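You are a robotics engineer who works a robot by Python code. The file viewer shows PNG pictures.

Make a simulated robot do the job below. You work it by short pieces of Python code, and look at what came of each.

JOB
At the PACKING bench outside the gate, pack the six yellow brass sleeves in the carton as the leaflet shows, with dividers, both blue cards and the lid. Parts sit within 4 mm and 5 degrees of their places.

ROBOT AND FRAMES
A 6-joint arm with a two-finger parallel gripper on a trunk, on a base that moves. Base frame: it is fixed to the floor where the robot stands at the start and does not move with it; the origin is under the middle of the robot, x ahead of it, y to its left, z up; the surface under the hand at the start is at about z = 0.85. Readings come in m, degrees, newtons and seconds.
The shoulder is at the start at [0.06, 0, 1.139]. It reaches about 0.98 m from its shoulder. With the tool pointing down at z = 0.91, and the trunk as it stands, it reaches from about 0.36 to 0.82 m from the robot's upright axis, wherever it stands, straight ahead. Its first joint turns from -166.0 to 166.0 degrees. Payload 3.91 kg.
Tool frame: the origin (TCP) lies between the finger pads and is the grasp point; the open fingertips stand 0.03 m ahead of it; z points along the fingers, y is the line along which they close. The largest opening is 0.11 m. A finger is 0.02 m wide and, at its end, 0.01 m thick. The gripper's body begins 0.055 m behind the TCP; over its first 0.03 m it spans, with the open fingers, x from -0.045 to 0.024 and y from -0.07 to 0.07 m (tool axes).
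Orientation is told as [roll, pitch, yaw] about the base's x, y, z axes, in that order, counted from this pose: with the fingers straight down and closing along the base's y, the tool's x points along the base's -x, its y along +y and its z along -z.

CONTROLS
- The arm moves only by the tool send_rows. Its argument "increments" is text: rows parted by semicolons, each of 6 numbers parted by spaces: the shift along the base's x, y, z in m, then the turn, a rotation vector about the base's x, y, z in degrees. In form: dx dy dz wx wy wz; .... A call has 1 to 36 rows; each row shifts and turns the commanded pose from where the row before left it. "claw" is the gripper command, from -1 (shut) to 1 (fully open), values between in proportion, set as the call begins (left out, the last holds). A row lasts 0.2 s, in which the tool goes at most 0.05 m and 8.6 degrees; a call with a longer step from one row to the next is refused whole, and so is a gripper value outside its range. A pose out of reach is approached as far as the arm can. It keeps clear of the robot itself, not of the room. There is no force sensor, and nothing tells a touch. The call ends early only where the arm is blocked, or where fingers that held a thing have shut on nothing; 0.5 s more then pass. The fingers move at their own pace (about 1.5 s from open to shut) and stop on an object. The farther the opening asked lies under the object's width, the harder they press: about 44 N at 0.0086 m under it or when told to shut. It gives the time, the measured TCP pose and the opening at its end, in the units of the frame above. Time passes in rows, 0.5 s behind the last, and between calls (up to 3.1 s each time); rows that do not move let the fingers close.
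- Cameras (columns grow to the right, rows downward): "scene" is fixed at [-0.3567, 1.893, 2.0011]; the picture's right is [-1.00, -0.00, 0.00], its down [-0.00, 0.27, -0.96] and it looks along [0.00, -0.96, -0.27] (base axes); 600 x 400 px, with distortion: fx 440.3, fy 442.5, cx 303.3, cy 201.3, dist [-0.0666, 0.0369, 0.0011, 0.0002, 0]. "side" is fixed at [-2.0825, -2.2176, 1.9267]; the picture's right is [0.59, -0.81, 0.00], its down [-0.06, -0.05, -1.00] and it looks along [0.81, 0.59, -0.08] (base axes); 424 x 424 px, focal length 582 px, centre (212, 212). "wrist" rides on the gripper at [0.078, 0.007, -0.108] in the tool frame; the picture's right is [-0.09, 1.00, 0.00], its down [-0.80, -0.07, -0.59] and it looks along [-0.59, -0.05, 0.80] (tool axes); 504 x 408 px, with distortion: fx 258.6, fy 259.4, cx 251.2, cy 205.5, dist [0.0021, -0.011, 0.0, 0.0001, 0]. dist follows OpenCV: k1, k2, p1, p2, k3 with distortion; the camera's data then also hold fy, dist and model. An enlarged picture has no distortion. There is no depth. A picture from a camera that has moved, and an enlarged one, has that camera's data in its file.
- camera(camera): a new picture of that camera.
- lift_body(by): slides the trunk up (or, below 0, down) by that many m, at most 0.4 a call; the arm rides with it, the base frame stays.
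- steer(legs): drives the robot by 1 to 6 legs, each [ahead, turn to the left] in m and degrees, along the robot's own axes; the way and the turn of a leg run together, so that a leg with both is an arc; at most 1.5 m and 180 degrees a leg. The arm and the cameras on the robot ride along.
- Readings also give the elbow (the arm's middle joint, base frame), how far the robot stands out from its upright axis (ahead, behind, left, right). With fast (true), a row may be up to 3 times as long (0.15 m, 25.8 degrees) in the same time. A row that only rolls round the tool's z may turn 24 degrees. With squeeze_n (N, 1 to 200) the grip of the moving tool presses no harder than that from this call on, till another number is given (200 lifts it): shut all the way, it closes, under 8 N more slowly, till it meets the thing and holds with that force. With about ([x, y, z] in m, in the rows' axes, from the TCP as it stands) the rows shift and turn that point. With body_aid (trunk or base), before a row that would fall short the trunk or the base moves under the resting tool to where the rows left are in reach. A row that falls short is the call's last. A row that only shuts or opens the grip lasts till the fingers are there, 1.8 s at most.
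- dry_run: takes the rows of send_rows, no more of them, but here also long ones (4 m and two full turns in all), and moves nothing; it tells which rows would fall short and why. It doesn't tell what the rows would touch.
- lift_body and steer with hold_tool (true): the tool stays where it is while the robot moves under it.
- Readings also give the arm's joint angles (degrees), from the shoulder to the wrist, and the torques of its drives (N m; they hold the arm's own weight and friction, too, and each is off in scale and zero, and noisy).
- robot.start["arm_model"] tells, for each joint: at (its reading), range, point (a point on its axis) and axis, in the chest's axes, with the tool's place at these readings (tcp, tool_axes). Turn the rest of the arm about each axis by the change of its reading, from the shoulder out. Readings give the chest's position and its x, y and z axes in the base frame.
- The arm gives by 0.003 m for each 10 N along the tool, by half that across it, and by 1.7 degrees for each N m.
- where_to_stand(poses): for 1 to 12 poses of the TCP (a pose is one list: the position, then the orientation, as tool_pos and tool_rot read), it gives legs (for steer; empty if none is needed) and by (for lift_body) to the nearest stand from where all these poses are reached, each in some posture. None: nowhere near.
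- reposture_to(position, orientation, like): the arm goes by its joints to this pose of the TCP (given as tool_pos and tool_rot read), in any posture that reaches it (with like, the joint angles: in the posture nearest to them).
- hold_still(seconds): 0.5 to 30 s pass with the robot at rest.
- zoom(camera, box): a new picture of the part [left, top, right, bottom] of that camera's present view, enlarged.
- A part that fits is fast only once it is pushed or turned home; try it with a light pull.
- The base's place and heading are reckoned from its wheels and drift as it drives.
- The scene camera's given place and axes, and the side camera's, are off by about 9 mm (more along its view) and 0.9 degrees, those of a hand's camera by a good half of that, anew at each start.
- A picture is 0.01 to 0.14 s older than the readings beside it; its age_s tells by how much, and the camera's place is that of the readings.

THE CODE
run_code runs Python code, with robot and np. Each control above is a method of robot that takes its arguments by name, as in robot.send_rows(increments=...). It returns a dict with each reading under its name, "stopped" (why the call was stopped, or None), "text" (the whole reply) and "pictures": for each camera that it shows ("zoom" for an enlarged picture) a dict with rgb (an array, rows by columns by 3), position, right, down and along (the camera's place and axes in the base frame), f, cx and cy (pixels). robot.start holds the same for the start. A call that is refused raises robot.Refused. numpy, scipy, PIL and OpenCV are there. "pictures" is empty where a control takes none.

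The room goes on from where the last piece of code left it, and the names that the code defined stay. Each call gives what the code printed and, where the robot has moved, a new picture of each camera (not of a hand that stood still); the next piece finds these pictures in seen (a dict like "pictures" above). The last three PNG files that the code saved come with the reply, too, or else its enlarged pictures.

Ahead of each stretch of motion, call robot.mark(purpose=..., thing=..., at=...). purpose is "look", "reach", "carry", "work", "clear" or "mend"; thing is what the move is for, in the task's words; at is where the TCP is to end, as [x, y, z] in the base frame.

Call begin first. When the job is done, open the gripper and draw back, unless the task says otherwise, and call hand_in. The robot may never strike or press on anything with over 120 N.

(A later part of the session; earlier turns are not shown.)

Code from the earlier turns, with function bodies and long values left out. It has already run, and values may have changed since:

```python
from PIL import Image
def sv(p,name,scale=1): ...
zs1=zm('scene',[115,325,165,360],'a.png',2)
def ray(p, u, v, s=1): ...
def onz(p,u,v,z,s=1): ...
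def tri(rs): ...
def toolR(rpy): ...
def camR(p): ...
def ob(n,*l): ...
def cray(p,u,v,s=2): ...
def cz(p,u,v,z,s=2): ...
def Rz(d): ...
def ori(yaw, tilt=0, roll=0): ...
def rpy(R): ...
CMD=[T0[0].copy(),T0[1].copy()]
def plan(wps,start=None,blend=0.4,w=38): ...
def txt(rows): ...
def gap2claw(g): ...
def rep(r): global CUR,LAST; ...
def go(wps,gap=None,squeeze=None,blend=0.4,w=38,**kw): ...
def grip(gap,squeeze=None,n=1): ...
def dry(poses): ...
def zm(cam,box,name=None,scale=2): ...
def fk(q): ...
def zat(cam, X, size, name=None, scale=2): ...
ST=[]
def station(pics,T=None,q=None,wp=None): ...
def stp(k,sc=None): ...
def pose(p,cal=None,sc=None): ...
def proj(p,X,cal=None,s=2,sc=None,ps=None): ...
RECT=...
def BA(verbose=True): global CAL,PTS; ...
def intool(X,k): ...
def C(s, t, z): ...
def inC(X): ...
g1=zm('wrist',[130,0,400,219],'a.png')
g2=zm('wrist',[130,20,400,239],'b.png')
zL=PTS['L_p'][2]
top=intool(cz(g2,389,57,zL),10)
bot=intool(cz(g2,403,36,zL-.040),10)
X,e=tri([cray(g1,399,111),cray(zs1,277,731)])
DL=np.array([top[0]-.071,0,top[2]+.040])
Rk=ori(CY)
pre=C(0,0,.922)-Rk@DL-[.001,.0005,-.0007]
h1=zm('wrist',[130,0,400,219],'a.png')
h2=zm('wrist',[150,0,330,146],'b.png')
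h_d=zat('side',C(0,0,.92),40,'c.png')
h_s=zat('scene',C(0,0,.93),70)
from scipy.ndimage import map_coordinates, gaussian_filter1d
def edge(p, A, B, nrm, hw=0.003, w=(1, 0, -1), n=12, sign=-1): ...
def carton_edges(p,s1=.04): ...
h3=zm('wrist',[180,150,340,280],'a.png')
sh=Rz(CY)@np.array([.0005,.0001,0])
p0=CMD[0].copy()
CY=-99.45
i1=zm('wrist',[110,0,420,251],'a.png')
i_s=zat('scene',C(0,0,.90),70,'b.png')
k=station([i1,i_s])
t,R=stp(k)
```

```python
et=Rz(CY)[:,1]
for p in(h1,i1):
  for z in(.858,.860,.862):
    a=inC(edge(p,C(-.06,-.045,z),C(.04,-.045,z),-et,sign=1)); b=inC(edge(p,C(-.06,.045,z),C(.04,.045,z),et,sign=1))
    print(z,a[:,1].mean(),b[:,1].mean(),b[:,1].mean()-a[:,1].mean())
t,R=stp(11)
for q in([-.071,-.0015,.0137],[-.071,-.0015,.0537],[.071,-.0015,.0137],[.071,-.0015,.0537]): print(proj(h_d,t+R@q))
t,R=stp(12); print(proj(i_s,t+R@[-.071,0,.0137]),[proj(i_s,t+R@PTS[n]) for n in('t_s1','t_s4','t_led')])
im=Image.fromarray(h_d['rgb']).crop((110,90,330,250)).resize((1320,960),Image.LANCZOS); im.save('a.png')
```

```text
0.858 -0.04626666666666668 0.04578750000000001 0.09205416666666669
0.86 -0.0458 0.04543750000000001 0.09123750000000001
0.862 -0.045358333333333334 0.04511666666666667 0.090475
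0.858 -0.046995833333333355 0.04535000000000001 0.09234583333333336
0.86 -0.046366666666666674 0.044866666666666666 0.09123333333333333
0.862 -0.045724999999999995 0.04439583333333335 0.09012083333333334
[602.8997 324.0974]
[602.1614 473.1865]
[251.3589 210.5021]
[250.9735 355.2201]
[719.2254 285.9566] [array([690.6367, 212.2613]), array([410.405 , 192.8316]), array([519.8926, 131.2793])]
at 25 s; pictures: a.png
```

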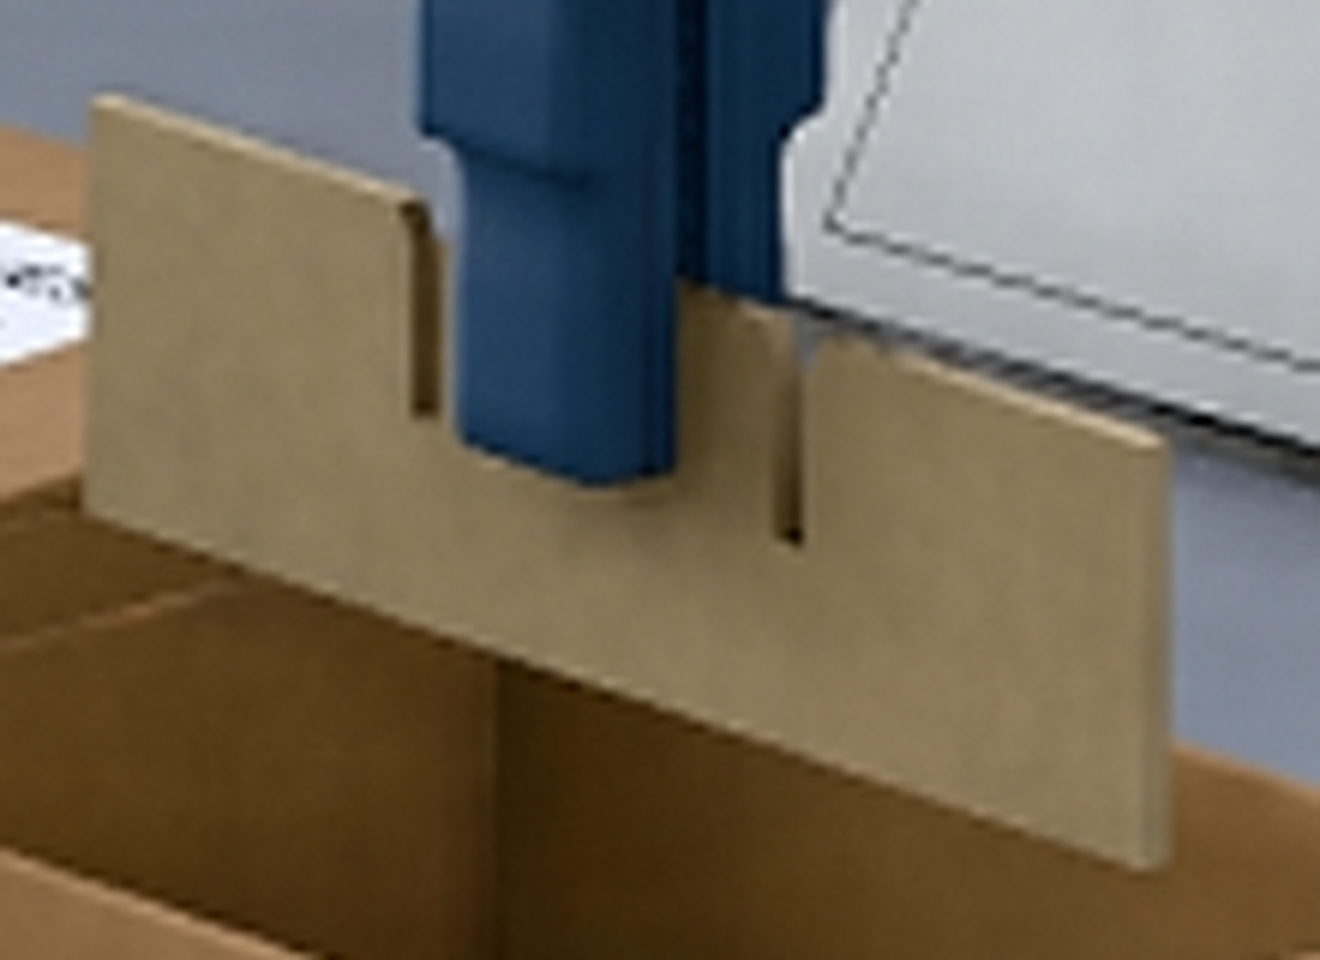

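```python
go([(CMD[0]-[0,0,.0026],None,.02)],blend=.2)
j1=zm('wrist',[110,0,420,251],'a.png'); k=station([j1]); carton_edges(j1,0); t,R=stp(k); print(inC(t+R@[0,0,.0515]))
```

```text
t 26.0 pos [0.4123, -0.1541, 0.9126] rot [0.1, 0.0, -99.5] gap 0.002 err mm [1.8 1.  0.5] deg [-0.02 -0.1   0.  ] stopped None
  q [23.7, 31.4, 0.0, 131.9, 0.0, 16.7, 75.9] tau [0.59, -15.81, -0.69, -3.78, 0.09, -0.14, -0.22] chest [0.0, -0.0003, 1.1387]
station 13 cam [ 0.4113 -0.154   0.9124] read [ 0.4123 -0.1541  0.9126] fk [ 0.4109 -0.1544  0.9121]
outer sides t=-50.60 (-0.11 deg), 50.62 (-0.08 deg); mid 0.01 near inner s [-71.6 -71.6 -71.6 -71.5 -71.6 -71.5 -71.5 -71.5 -71.6 -71.6 -71.5 -71.5]
[-0.0004 -0.0001  0.8609]
at 26 s; pictures: scene, wrist, side, a.png
```

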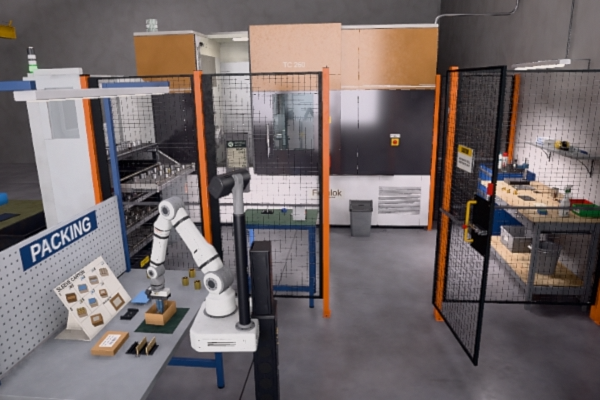

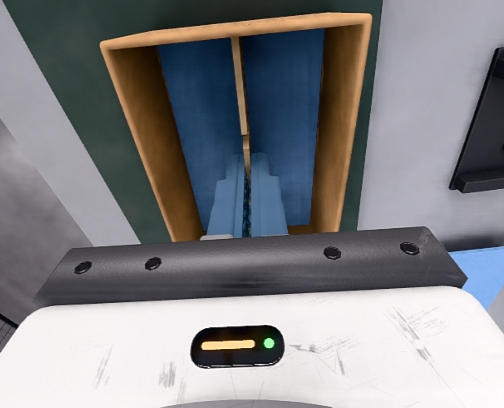

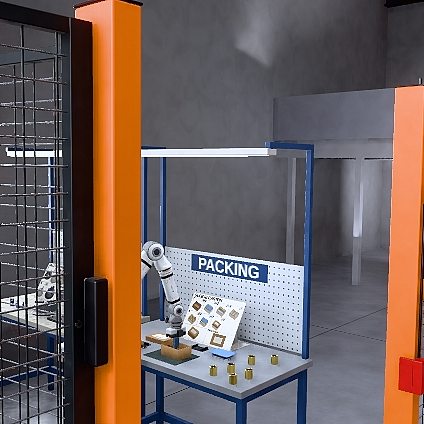

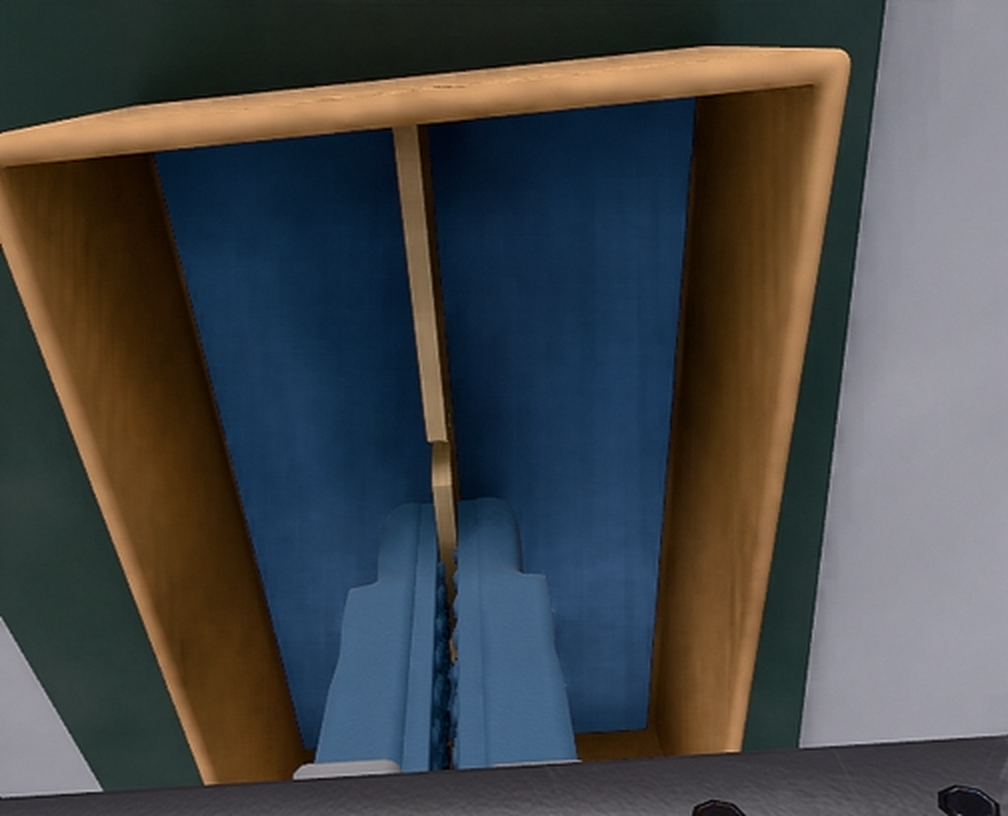

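```python
robot.mark(purpose='clear',thing='long divider',at=(CMD[0]+[0,0,.06]).tolist())
grip(.024)
k1=zm('wrist',[110,0,420,251],'a.png'); k=station([k1])
def short_grasp(a):
    m=(PTS[a+'_m']+PTS[a+'_p'])/2; e=Rz(-95.32)[:,0]
    g=m+e*.022; return np.array([g[0]-.0009,g[1]-.0001,.906])
GS=short_grasp('S1')
robot.mark(purpose='reach',thing='first short divider',at=GS.tolist())
go([(CMD[0]+[0,0,.04],None,.08),(CMD[0]+[0,.02,.066],None,.15),(GS+[0,-.015,.068],ori(-95.35),.22),(GS+[0,0,.04],None,.12),(GS,None,.08)])
k2=zm('wrist',[130,0,400,219],'b.png')
k_s=zat('scene',C(-.08,0,.90),100,'c.png')
k=station([k2,k_s])
```

```text
t 26.8 pos [0.4116, -0.1543, 0.9113] rot [0.1, 0.0, -99.5] gap 0.0238 err mm [ 1.1  0.8 -0.8] deg [-0.02 -0.1   0.  ] stopped None
  q [23.7, 31.6, 0.0, 131.9, 0.0, 16.5, 75.9] tau [0.47, -17.46, -0.83, -3.59, -0.03, -0.08, -0.15] chest [0.0001, -0.0003, 1.1387]
station 14 cam [ 0.4117 -0.1533  0.9119] read [ 0.4116 -0.1543  0.9113] fk [ 0.4108 -0.1544  0.9108]
t 30.2 pos [0.4076, 0.1147, 0.9043] rot [0.1, -0.1, -95.4] gap 0.0238 err mm [-0.7  0.9 -1.7] deg [-0.11 -0.09 -0.05] stopped None
  q [-18.3, 31.6, 0.0, 134.7, -0.4, 13.7, 114.1] tau [0.72, -17.33, -0.83, -3.1, 0.13, -0.13, -0.22] chest [0.0003, -0.0002, 1.1387]
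station 15 cam [0.408  0.1163 0.9052] read [0.4076 0.1147 0.9043] fk [0.4078 0.1143 0.9043]
at 30 s; pictures: scene, wrist, side, a.png, b.png, c.png
```

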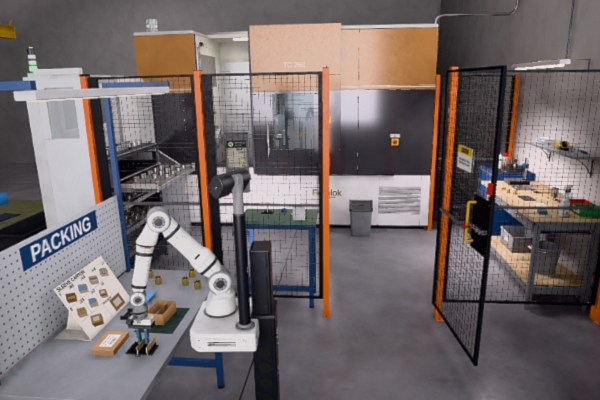

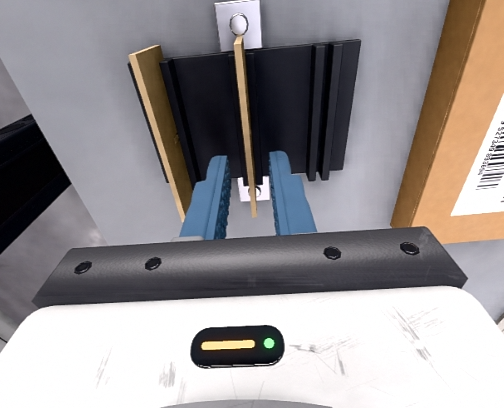

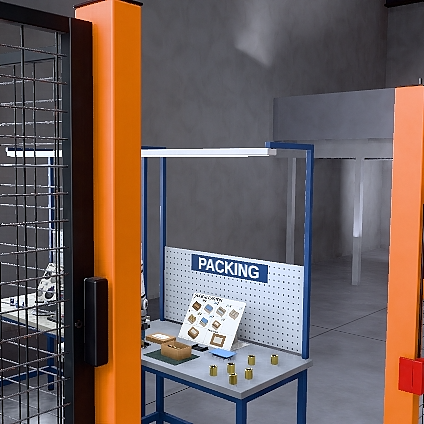

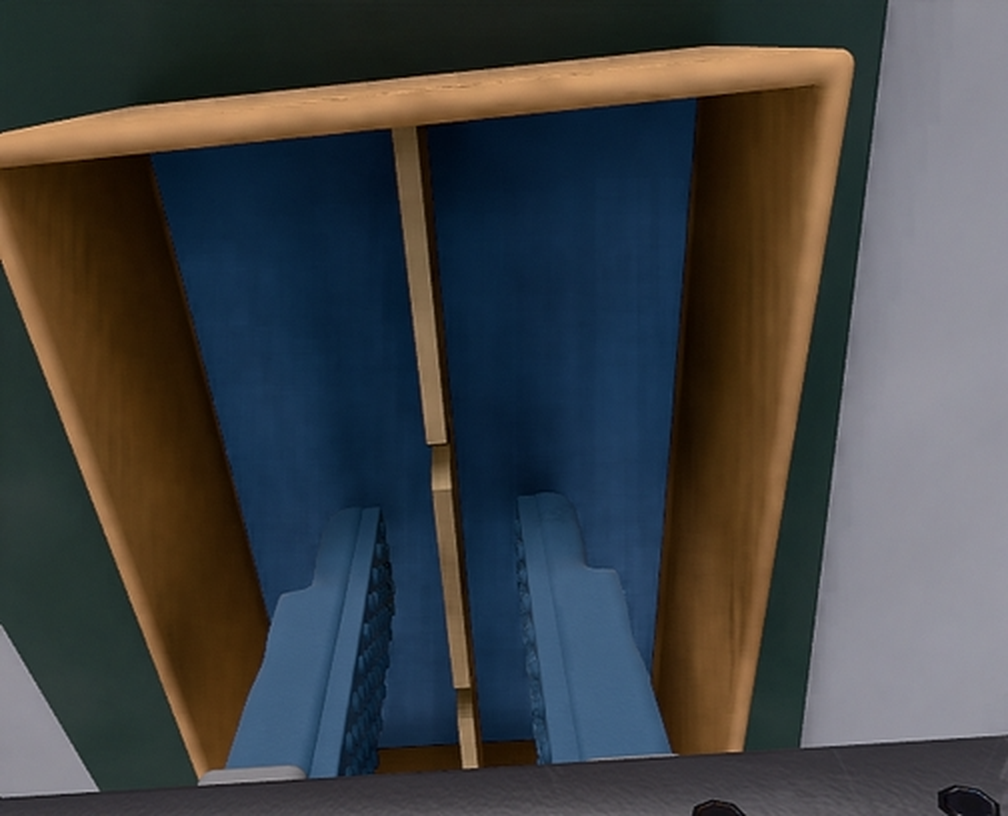

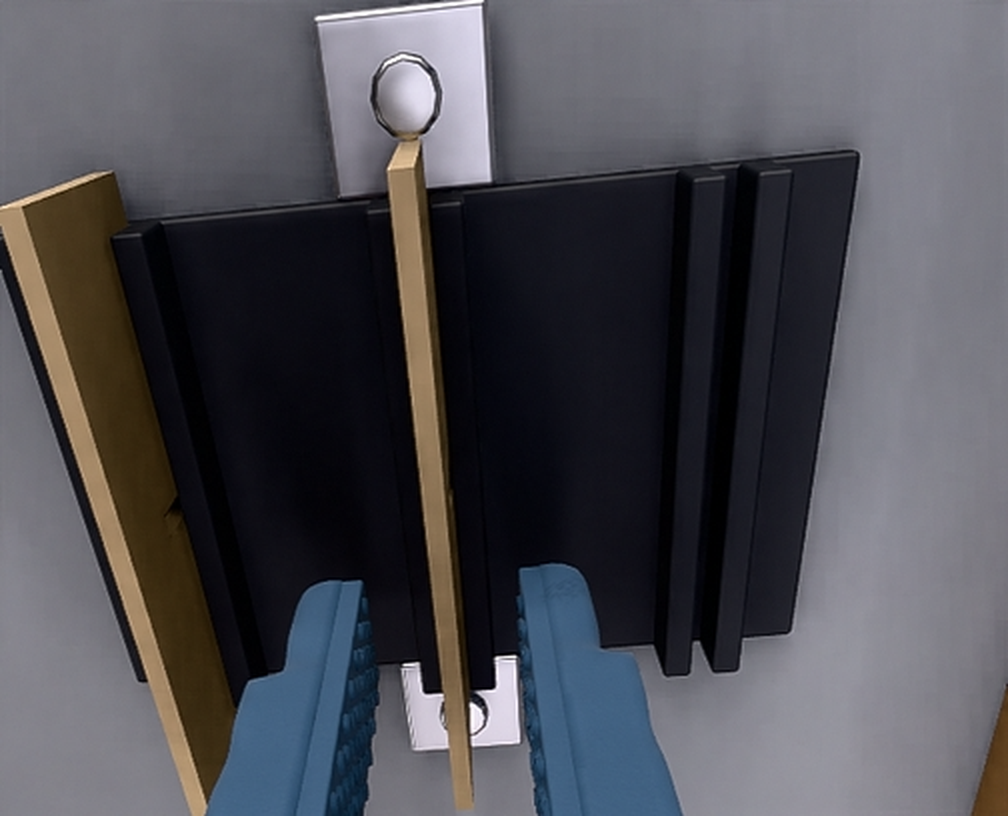

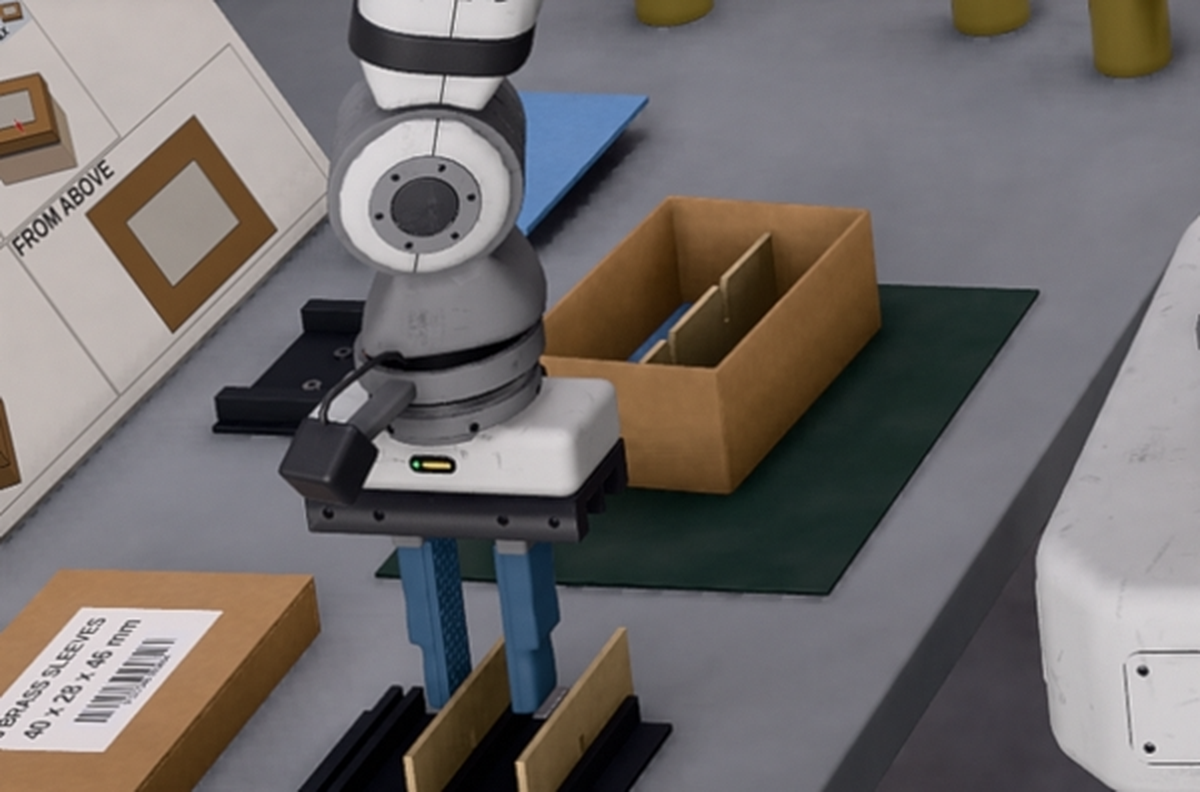

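```python
ob('S1_p',(k2,400,168));ob('S1_m',(k2,463,809));ob('S2_p',(k2,10,207));ob('rk_a',(k2,860,151));ob('rk_b',(k2,791,633));ob('tab_a',(k2,314,18))
ob('t_s1',(k_s,554,523));ob('t_s2',(k_s,503,520));ob('t_s3',(k_s,379,515));ob('t_s4',(k_s,329,513));ob('t_led',(k_s,416,463))
import io,contextlib
def BAq():
    b=io.StringIO()
    with contextlib.redirect_stdout(b): BA(False)
    print('\n'.join(l for l in b.getvalue().split('\n') if l[:3] in('cos','out','wri','lid')))
BAq()
zS=PTS['S1_p'][2]
a,b=intool(cz(k2,400,168,zS),15),intool(cz(k2,463,809,zS),15); print(a,b,stp(15)[0])
dy=(a[1]*.25+b[1]*.75)
go([(CMD[0]+CMD[1][:,1]*dy,None,.02)],gap=0,squeeze=30,blend=.2)
if LAST['finger_gap']>.003: grip(0)
l1=zm('wrist',[130,0,400,219],'a.png'); k=station([l1])
```

```text
cost 78.88457580987495 606 225
wrist [ 0.0001  0.0022 -0.0042] [-0.5195  0.1879 -0.0999]
wrist sd [0.0001 0.0003 0.0005] [0.0723 0.0458 0.0425]
out lid_fp scene 7 [-0.056 -2.609]
out tab_b wrist 8 [-2.3118 -0.1378]
lid_fp centre [0.5739 0.1018 0.8763] L 0.1575 W 0.1093 yaw -93.60
[0.0678 0.0009 0.0128] [-0.0255  0.0007  0.0129] [0.4081 0.1149 0.9046]
t 31.8 pos [0.4097, 0.1144, 0.9043] rot [0.0, 0.0, -95.3] gap 0.0019 err mm [ 0.6  0.6 -1.7] deg [0.   0.   0.05] stopped None
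  q [-18.1, 31.6, 0.0, 134.5, 0.2, 13.8, 113.2] tau [1.1, -17.1, -0.87, -3.05, -0.03, -0.13, -0.21] chest [0.0001, -0.0001, 1.1387]
station 16 cam [0.4101 0.1155 0.9053] read [0.4097 0.1144 0.9043] fk [0.4095 0.1141 0.9047]
at 32 s; pictures: scene, wrist, side, a.png
```

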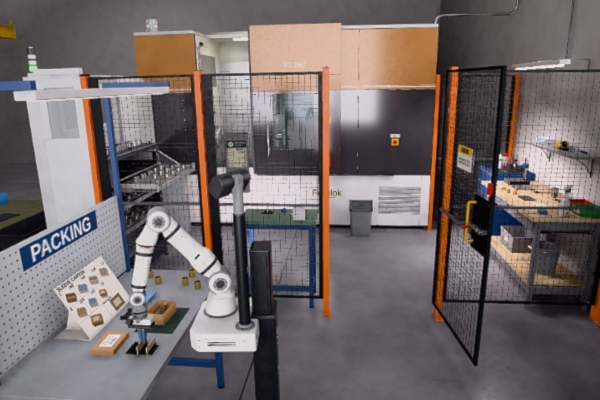

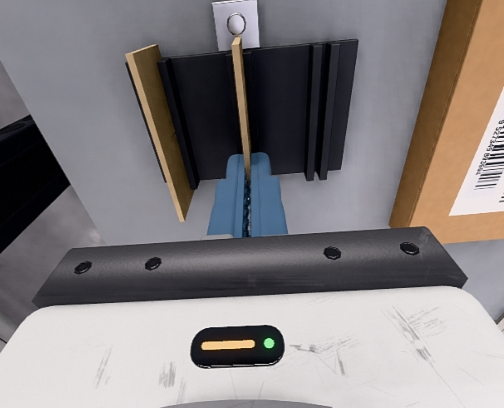

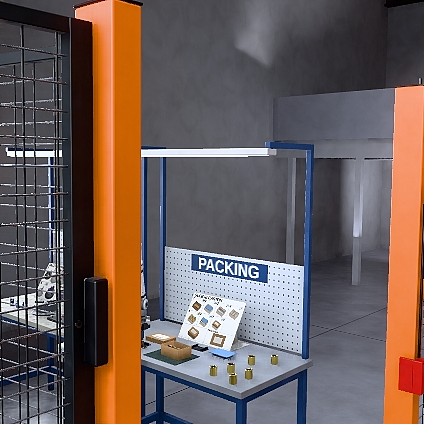

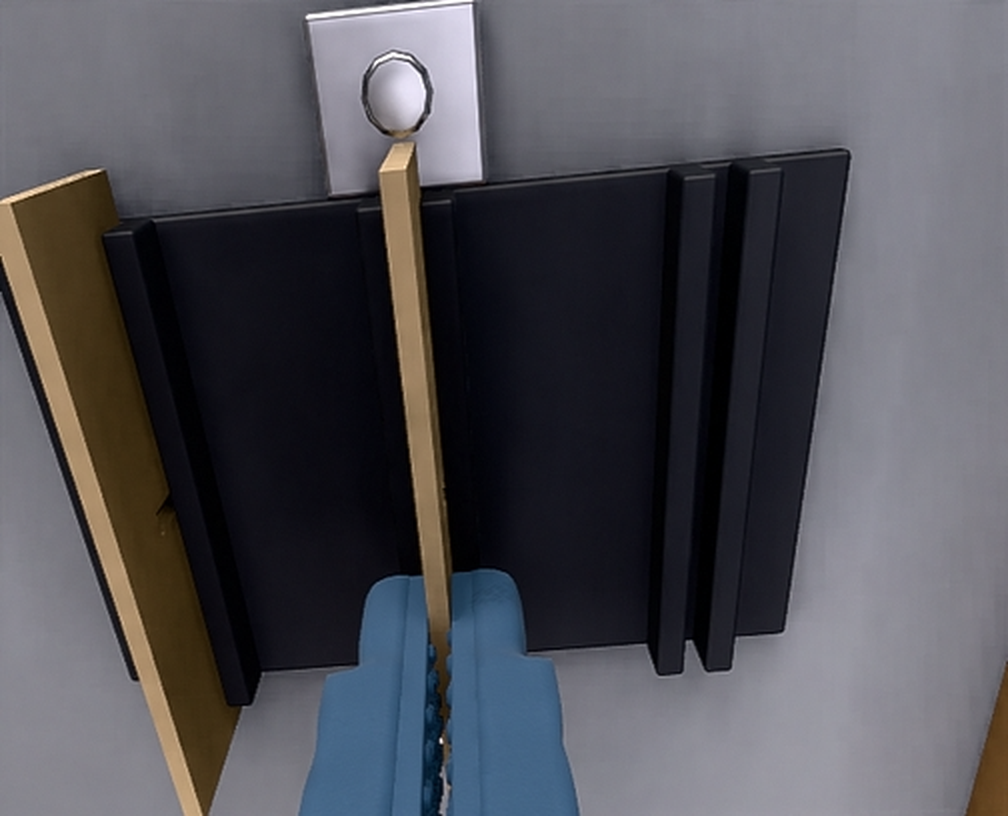

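```python
def tz(p,u,v,z,s=2):   # point in the tool frame on the plane tool z
    o,d=cray(p,u,v,s); t,R=stp(p['st']); o=(o-t)@R; d=d@R; return o+d*(z-o[2])/d[2]
top=tz(l1,392,170,.013); print(top,tz(l1,405,143,.051))
DS=np.array([top[0]-.0466,0,.051])
Rk=ori(CY+90)
pre=C(.024,0,.921)-Rk@DS-[.0008,.0007,-.0009]
dry([(CMD[0]+[0,0,.08],CMD[1]),(pre,Rk),(pre-[0,0,.062],Rk)])
robot.mark(purpose='carry',thing='first short divider',at=(pre-[0,0,.06]).tolist())
go([(CMD[0]+[0,0,.03],None,.07),(CMD[0]+[0,-.005,.055],None,.12),(CMD[0]+[.002,-.05,.085],ori(-80),.18),(pre+[0,.02,.014],ori(CY+86),.2),(pre,Rk,.06)])
m1=zm('wrist',[80,0,440,291],'a.png')
m2=zm('wrist',[170,10,330,140],'b.png')
m_d=zat('side',C(0,0,.92),40,'c.png')
station([m1,m2,m_d])
```

```text
[ 0.0677 -0.0001  0.013 ] [ 0.0676 -0.      0.051 ]
every row is in reach
t 36.1 pos [0.4285, -0.1808, 0.9732] rot [0.1, 0.3, -9.4] gap 0.0019 err mm [0.9 1.6 0.3] deg [0.15 0.28 0.05] stopped None
  q [26.2, 25.0, 0.0, 126.8, -0.2, 28.3, -16.6] tau [0.08, -16.95, -0.97, -5.05, -0.04, -0.1, -0.11] chest [0.0, -0.0002, 1.1387]
station 17 cam [ 0.4281 -0.1803  0.9724] read [ 0.4285 -0.1808  0.9732] fk [ 0.4287 -0.1822  0.9722]
at 36 s; pictures: scene, wrist, side, a.png, b.png, c.png
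```

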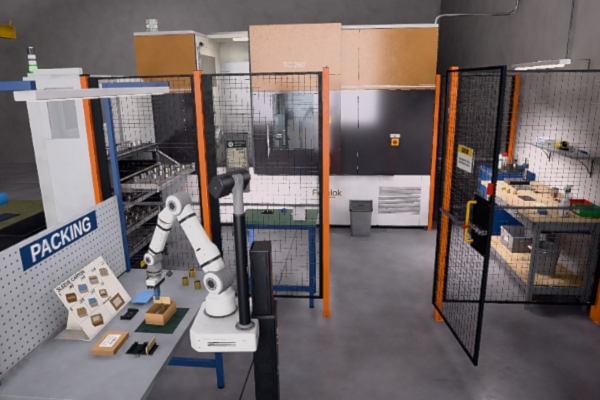

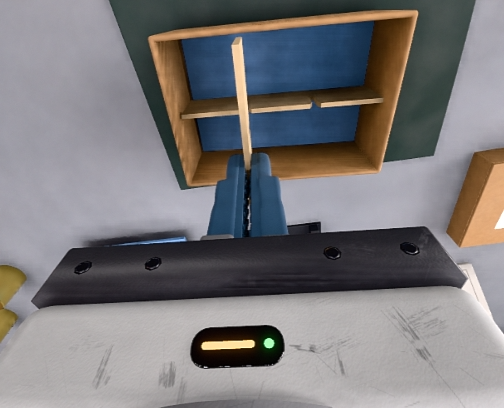

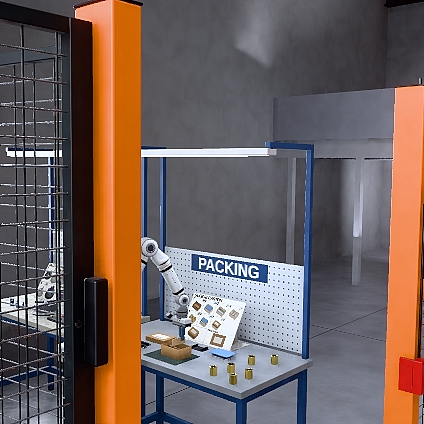

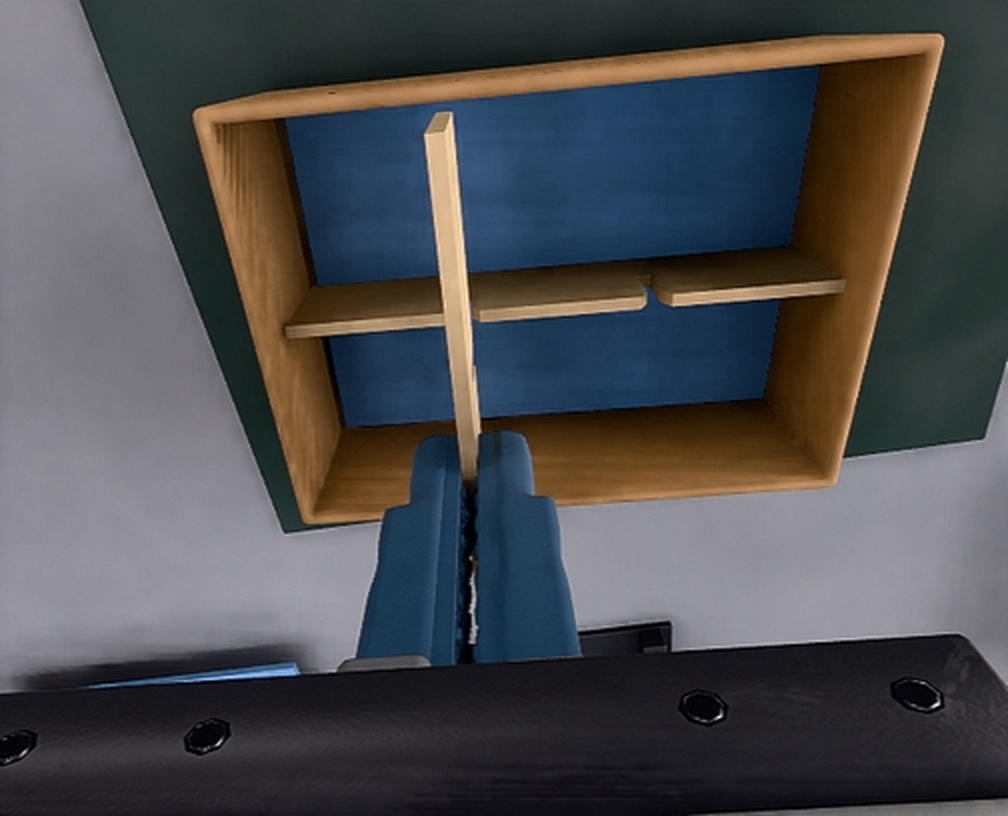

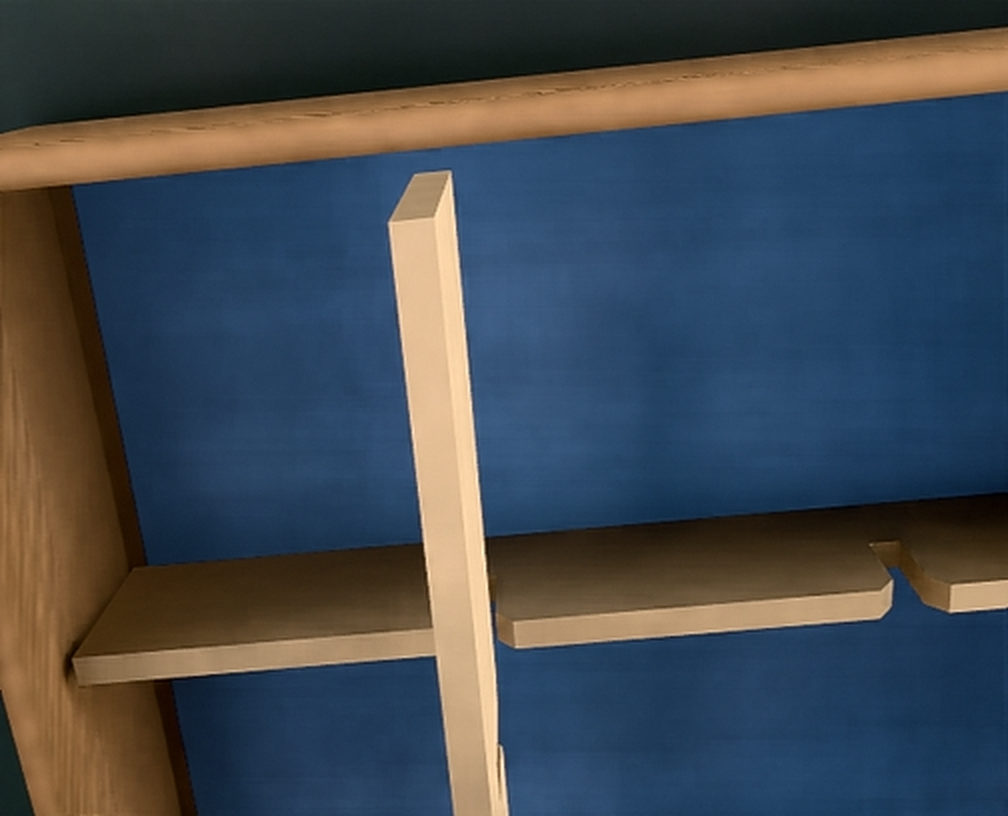

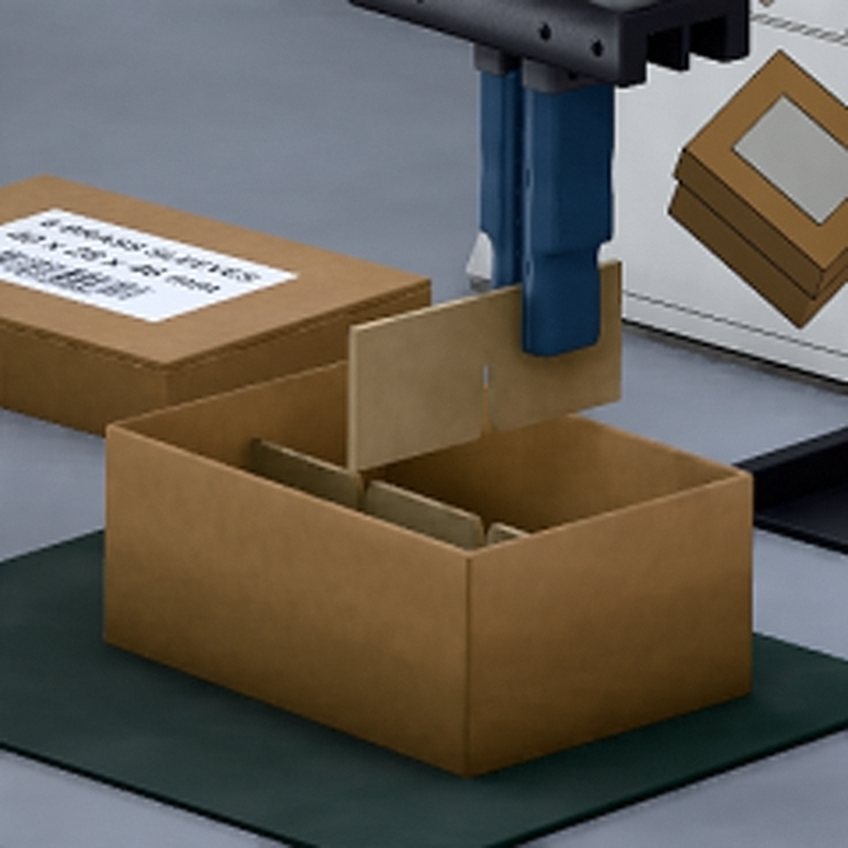

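```python
ob('mat_fm',(m1,284,533));ob('mat_fp',(m1,984,438)); BAq()
t,R=stp(17); print(t,rpy(R))
for z in(.898,.899,.900):
    print(z,[np.round(inC(cz(m2,u,v,z))[:2]*1e3,1) for u,v in[(75,672),(514,634),(881,604),(949,599)]],np.round(inC(cz(m1,843,286,z))[:2]*1e3,1))
print('slot bottom',inC(cz(m2,869,543,.88)),inC(cz(m2,901,541,.88)),'foot',inC(cz(m2,134,568,.861)),inC(cz(m2,900,501,.861)))
print('held',[np.round(inC(t+R@(DS+[x,0,0]))*1e3,1) for x in(.0466,0,-.0466)],tz(m2,433,172,.051))
es,et=Rz(CY)[:,0],Rz(CY)[:,1]
print('near inner t',np.round(inC(edge(m1,C(-.04,-.0474,.9115),C(.05,-.0474,.9115),et,hw=.0012))[:,1]*1e3,1))
print('ends',np.round(inC(edge(m1,C(.075,-.04,.9115),C(.075,.04,.9115),es))[:,0]*1e3,1),np.round(inC(edge(m1,C(-.075,-.04,.9115),C(-.075,.03,.9115),-es))[:,0]*1e3,1))
```

```text
cost 79.05556099641473 616 231
wrist [ 0.0001  0.0022 -0.0041] [-0.5208  0.1832 -0.0986]
wrist sd [0.0001 0.0003 0.0005] [0.0708 0.0446 0.0418]
out lid_fp scene 7 [-0.0468 -2.6299]
out tab_b wrist 8 [-2.3128 -0.14  ]
lid_fp centre [0.5739 0.1018 0.8763] L 0.1575 W 0.1093 yaw -93.60
[ 0.4286 -0.1811  0.9725] [-0.0181  0.1748 -9.4557]
0.898 [array([70.9, -0.4]), array([20.2, -0.4]), array([-21.3,  -0.2]), array([-28.8,  -0.1])] [-71.4  -0.1]
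0.899 [array([70.6, -0.7]), array([20.1, -0.7]), array([-21.1,  -0.5]), array([-28.6,  -0.4])] [-70.9  -0.4]
0.9 [array([70.3, -1. ]), array([20.1, -1. ]), array([-20.9,  -0.8]), array([-28.4,  -0.7])] [-70.5  -0.7]
slot bottom [-0.023  -0.0021  0.88  ] [-0.0268 -0.002   0.88  ] foot [ 0.0706 -0.0022  0.861 ] [-0.0304 -0.002   0.861 ]
held [array([ 23.3, -46.6, 921.7]), array([ 23.3,  -0. , 921.5]), array([ 23.3,  46.6, 921.4])] [0.0676 0.0001 0.051 ]
near inner t [-47.6 -47.7 -47.7 -47.7 -47.7 -47.7 -47.8 -47.8 -47.8 -47.8 -47.8 -47.8]
ends [75.6 75.6 75.6 75.6 75.6 75.6 75.6 75.7 75.7 75.7 75.8 75.6] [-74.9 -74.9 -74.8 -74.8 -74.8 -74.8 -74.8 -74.8 -74.8 -74.7 -74.8 -74.8]
at 36 s; pictures: none, as the robot has not moved
```

```python
sh=Rz(CY)@np.array([.0008,-.0002,0]); p0=CMD[0].copy()
go([(p0+sh-[0,0,.005],None,.025),(p0+sh-[0,0,.020],None,.03)])
n1=zm('wrist',[150,10,350,172],'a.png'); k=station([n1])
t,R=stp(k); print(np.round(inC(t+R@DS)*1e3,1))
print('near inner t',np.round(inC(edge(n1,C(-.01,-.0474,.9115),C(.05,-.0474,.9115),et,hw=.0012))[:,1]*1e3,1))
```

```text
t 37.7 pos [0.4285, -0.1821, 0.9531] rot [0.1, 0.3, -9.5] gap 0.0019 err mm [1.2 1.1 0.2] deg [ 0.15  0.28 -0.05] stopped None
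  q [26.4, 27.6, 0.0, 127.1, -0.2, 25.5, -16.7] tau [0.81, -16.72, -0.87, -5.19, 0.03, -0.1, -0.23] chest [0.0001, -0.0003, 1.1387]
station 18 cam [ 0.427  -0.1812  0.954 ] read [ 0.4285 -0.1821  0.9531] fk [ 0.4275 -0.1831  0.9525]
[ 24.5  -0.8 902.3]
near inner t [-47.9 -47.9 -47.9 -47.9 -47.9 -48.  -48.  -48.  -48.  -48.  -48.  -48. ]
at 38 s; pictures: scene, wrist, side, a.png
```

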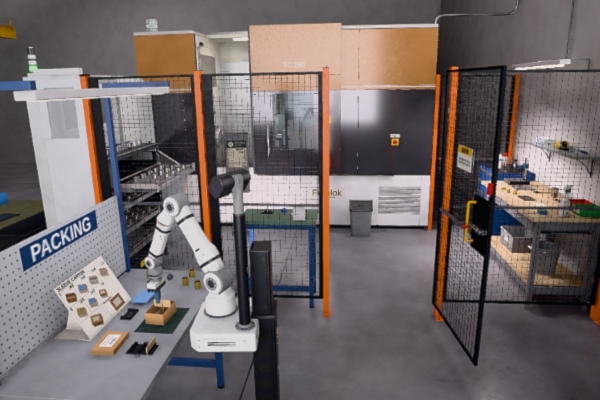

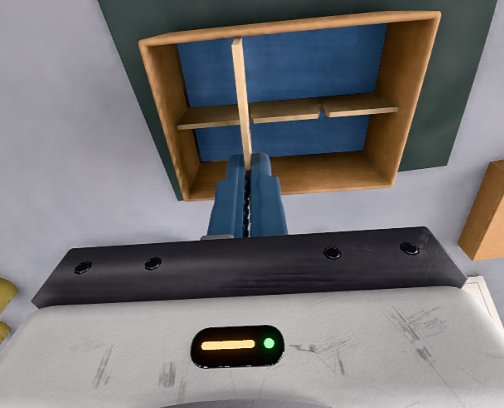

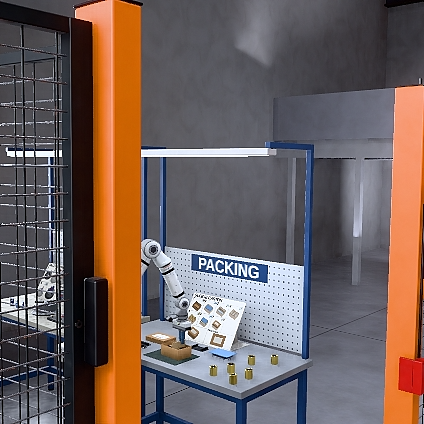

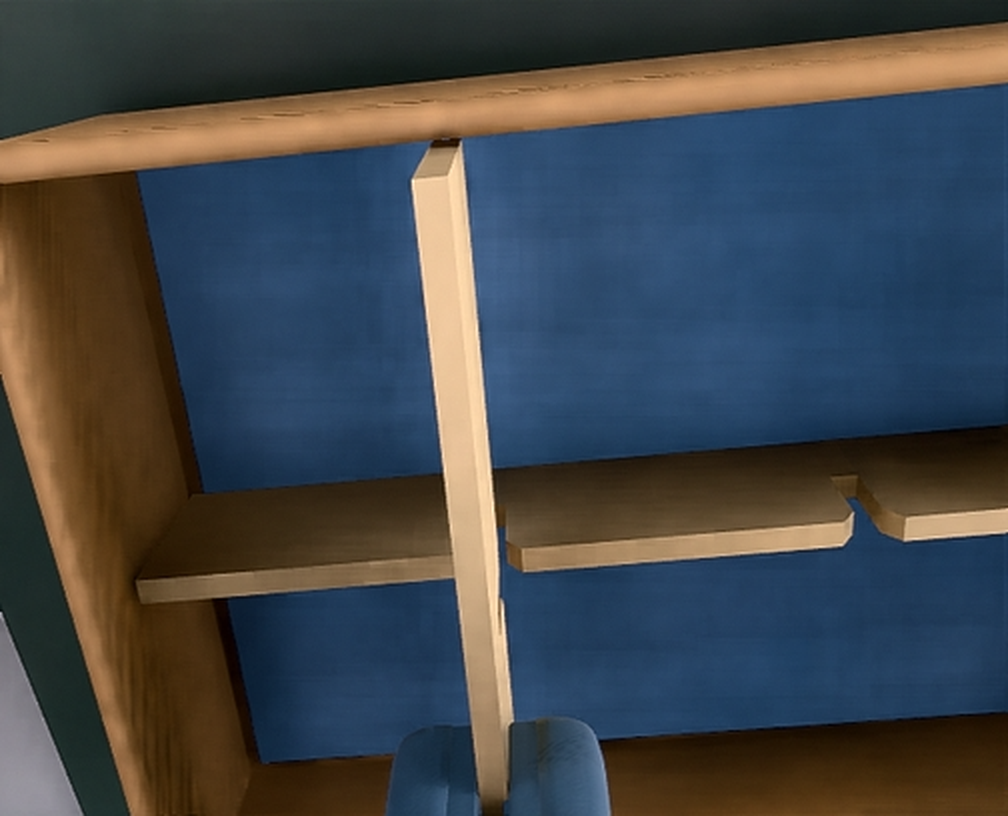

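```python
q=[inC(cz(n1,u,v,.899)) for u,v in[(139,591),(523,559),(843,535),(905,528)]]; print(np.round(np.array(q)*1e3,1))
t,R=stp(18); h=inC(t+R@DS)
d=np.array([q[1][0]+.00375-h[0],q[1][1]-h[1],0]); print(d)
sh=Rz(CY)@d; p0=CMD[0].copy()
dz=h[2]-.861+.0012
go([(p0+sh-[0,0,.003],None,.015),(p0+sh-[0,0,.012],None,.02),(p0+sh-[0,0,dz-.005],None,.04),(p0+sh-[0,0,dz],None,.02)])
o1=zm('wrist',[60,0,480,340],'a.png'); o_s=zat('scene',C(0,0,.90),70,'b.png'); k=station([o1,o_s])
t,R=stp(k); print(np.round(inC(t+R@DS)*1e3,1))
```

```text
[[ 70.6  -1.1 899. ]
 [ 20.   -0.9 899. ]
 [-21.2  -0.5 899. ]
 [-29.   -0.7 899. ]]
[-0.0008 -0.0001  0.    ]
t 39.8 pos [0.429, -0.1821, 0.9108] rot [0.1, 0.2, -9.5] gap 0.0019 err mm [1.7 0.3 0.4] deg [ 0.13  0.18 -0.05] stopped None
  q [26.2, 33.4, 0.0, 127.1, -0.2, 19.6, -16.5] tau [0.43, -16.96, -0.65, -4.17, 0.1, -0.22, -0.2] chest [-0.0001, -0.0002, 1.1388]
station 19 cam [ 0.4281 -0.1808  0.9127] read [ 0.429  -0.1821  0.9108] fk [ 0.4282 -0.1818  0.9109]
[ 23.8  -0.1 860.5]
at 40 s; pictures: scene, wrist, side, a.png, b.png
```

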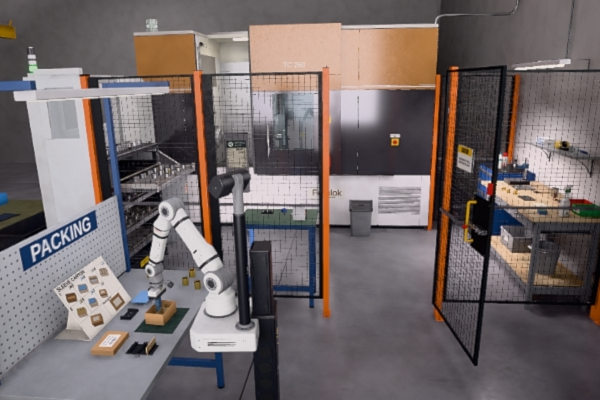

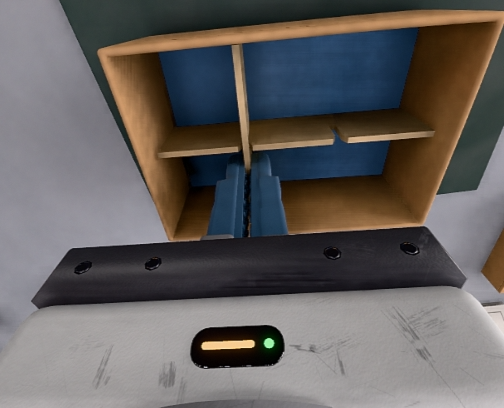

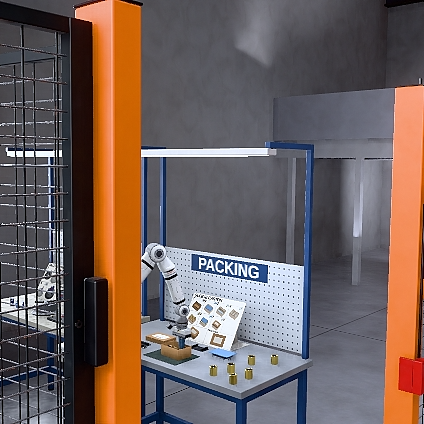

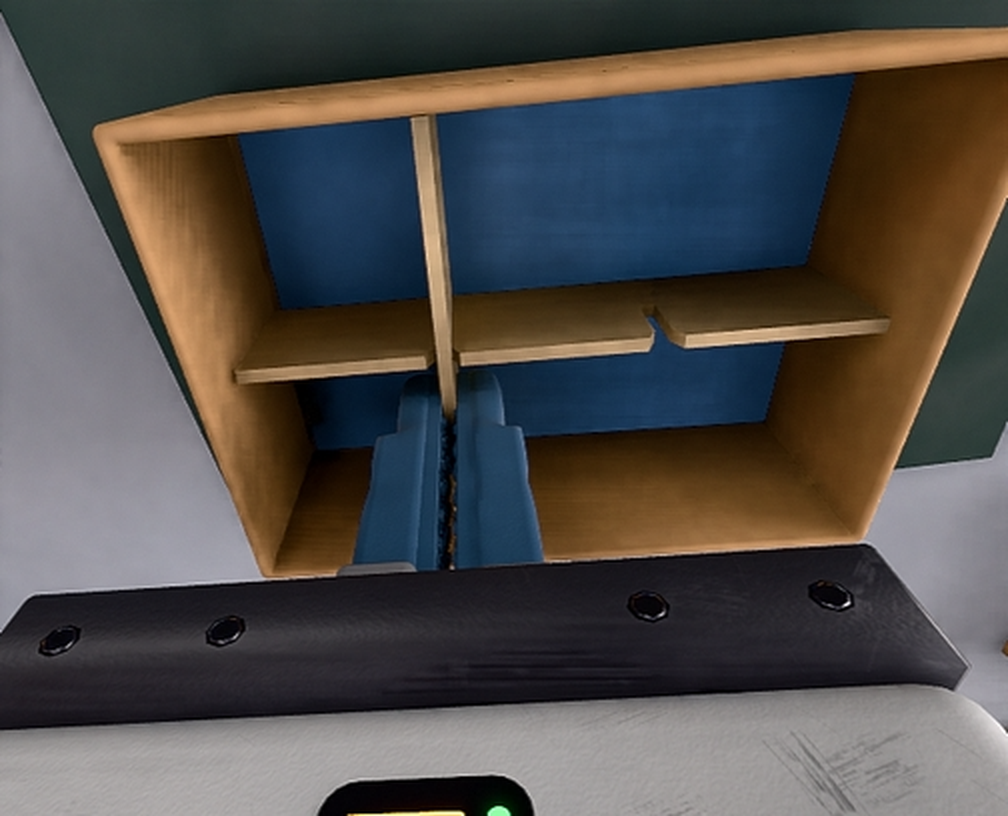

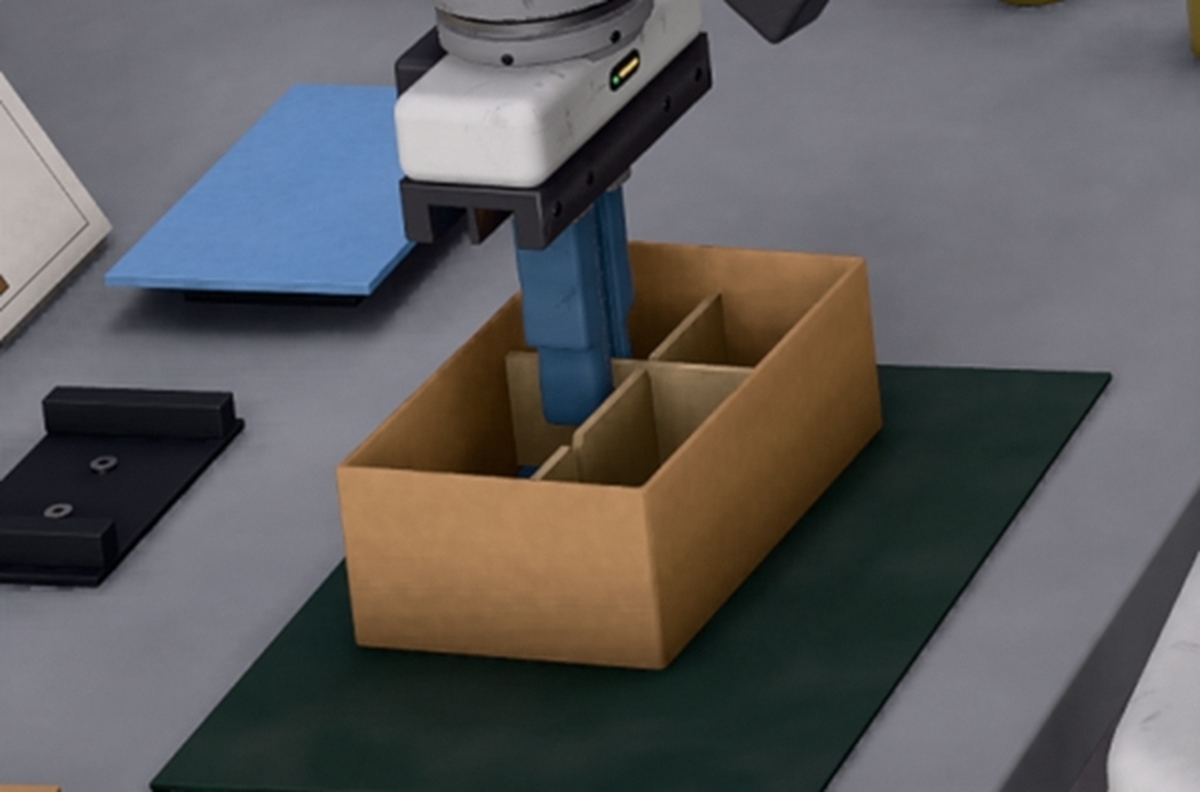

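```python
robot.mark(purpose='clear',thing='first short divider',at=(CMD[0]+[0,0,.06]).tolist())
PD1=CMD[0].copy()
grip(.024)
GS=short_grasp('S2')+[.0008,-.0005,.0005]
robot.mark(purpose='reach',thing='second short divider',at=GS.tolist())
go([(CMD[0]+[0,0,.04],None,.08),(CMD[0]+[0,.02,.066],ori(-15),.15),(GS+[0,-.015,.068],ori(-92),.22),(GS+[0,0,.04],ori(-95.35),.12),(GS,None,.08)])
p2=zm('wrist',[130,10,400,229],'a.png')
p_s=zat('scene',C(-.08,0,.90),100,'b.png')
k=station([p2,p_s])
```

```text
t 40.6 pos [0.4279, -0.1815, 0.9099] rot [0.1, 0.2, -9.5] gap 0.0239 err mm [ 0.6  0.9 -0.5] deg [ 0.13  0.18 -0.05] stopped None
  q [26.2, 33.6, 0.0, 127.1, -0.2, 19.4, -16.6] tau [0.34, -18.73, -0.79, -4.17, 0.03, -0.05, -0.18] chest [0.0001, -0.0003, 1.1387]
t 45.1 pos [0.3638, 0.1194, 0.9072] rot [-0.1, 0.2, -95.3] gap 0.0239 err mm [-0.3  1.8  0.7] deg [0.21 0.08 0.05] stopped None
  q [-21.4, 29.2, 0.0, 141.3, 0.5, 9.6, 116.2] tau [1.03, -15.9, -0.7, -2.68, 0.05, 0.01, -0.23] chest [0.0002, -0.0002, 1.1387]
station 20 cam [0.3647 0.1212 0.9075] read [0.3638 0.1194 0.9072] fk [0.3636 0.1189 0.9059]
at 45 s; pictures: scene, wrist, side, a.png, b.png
```

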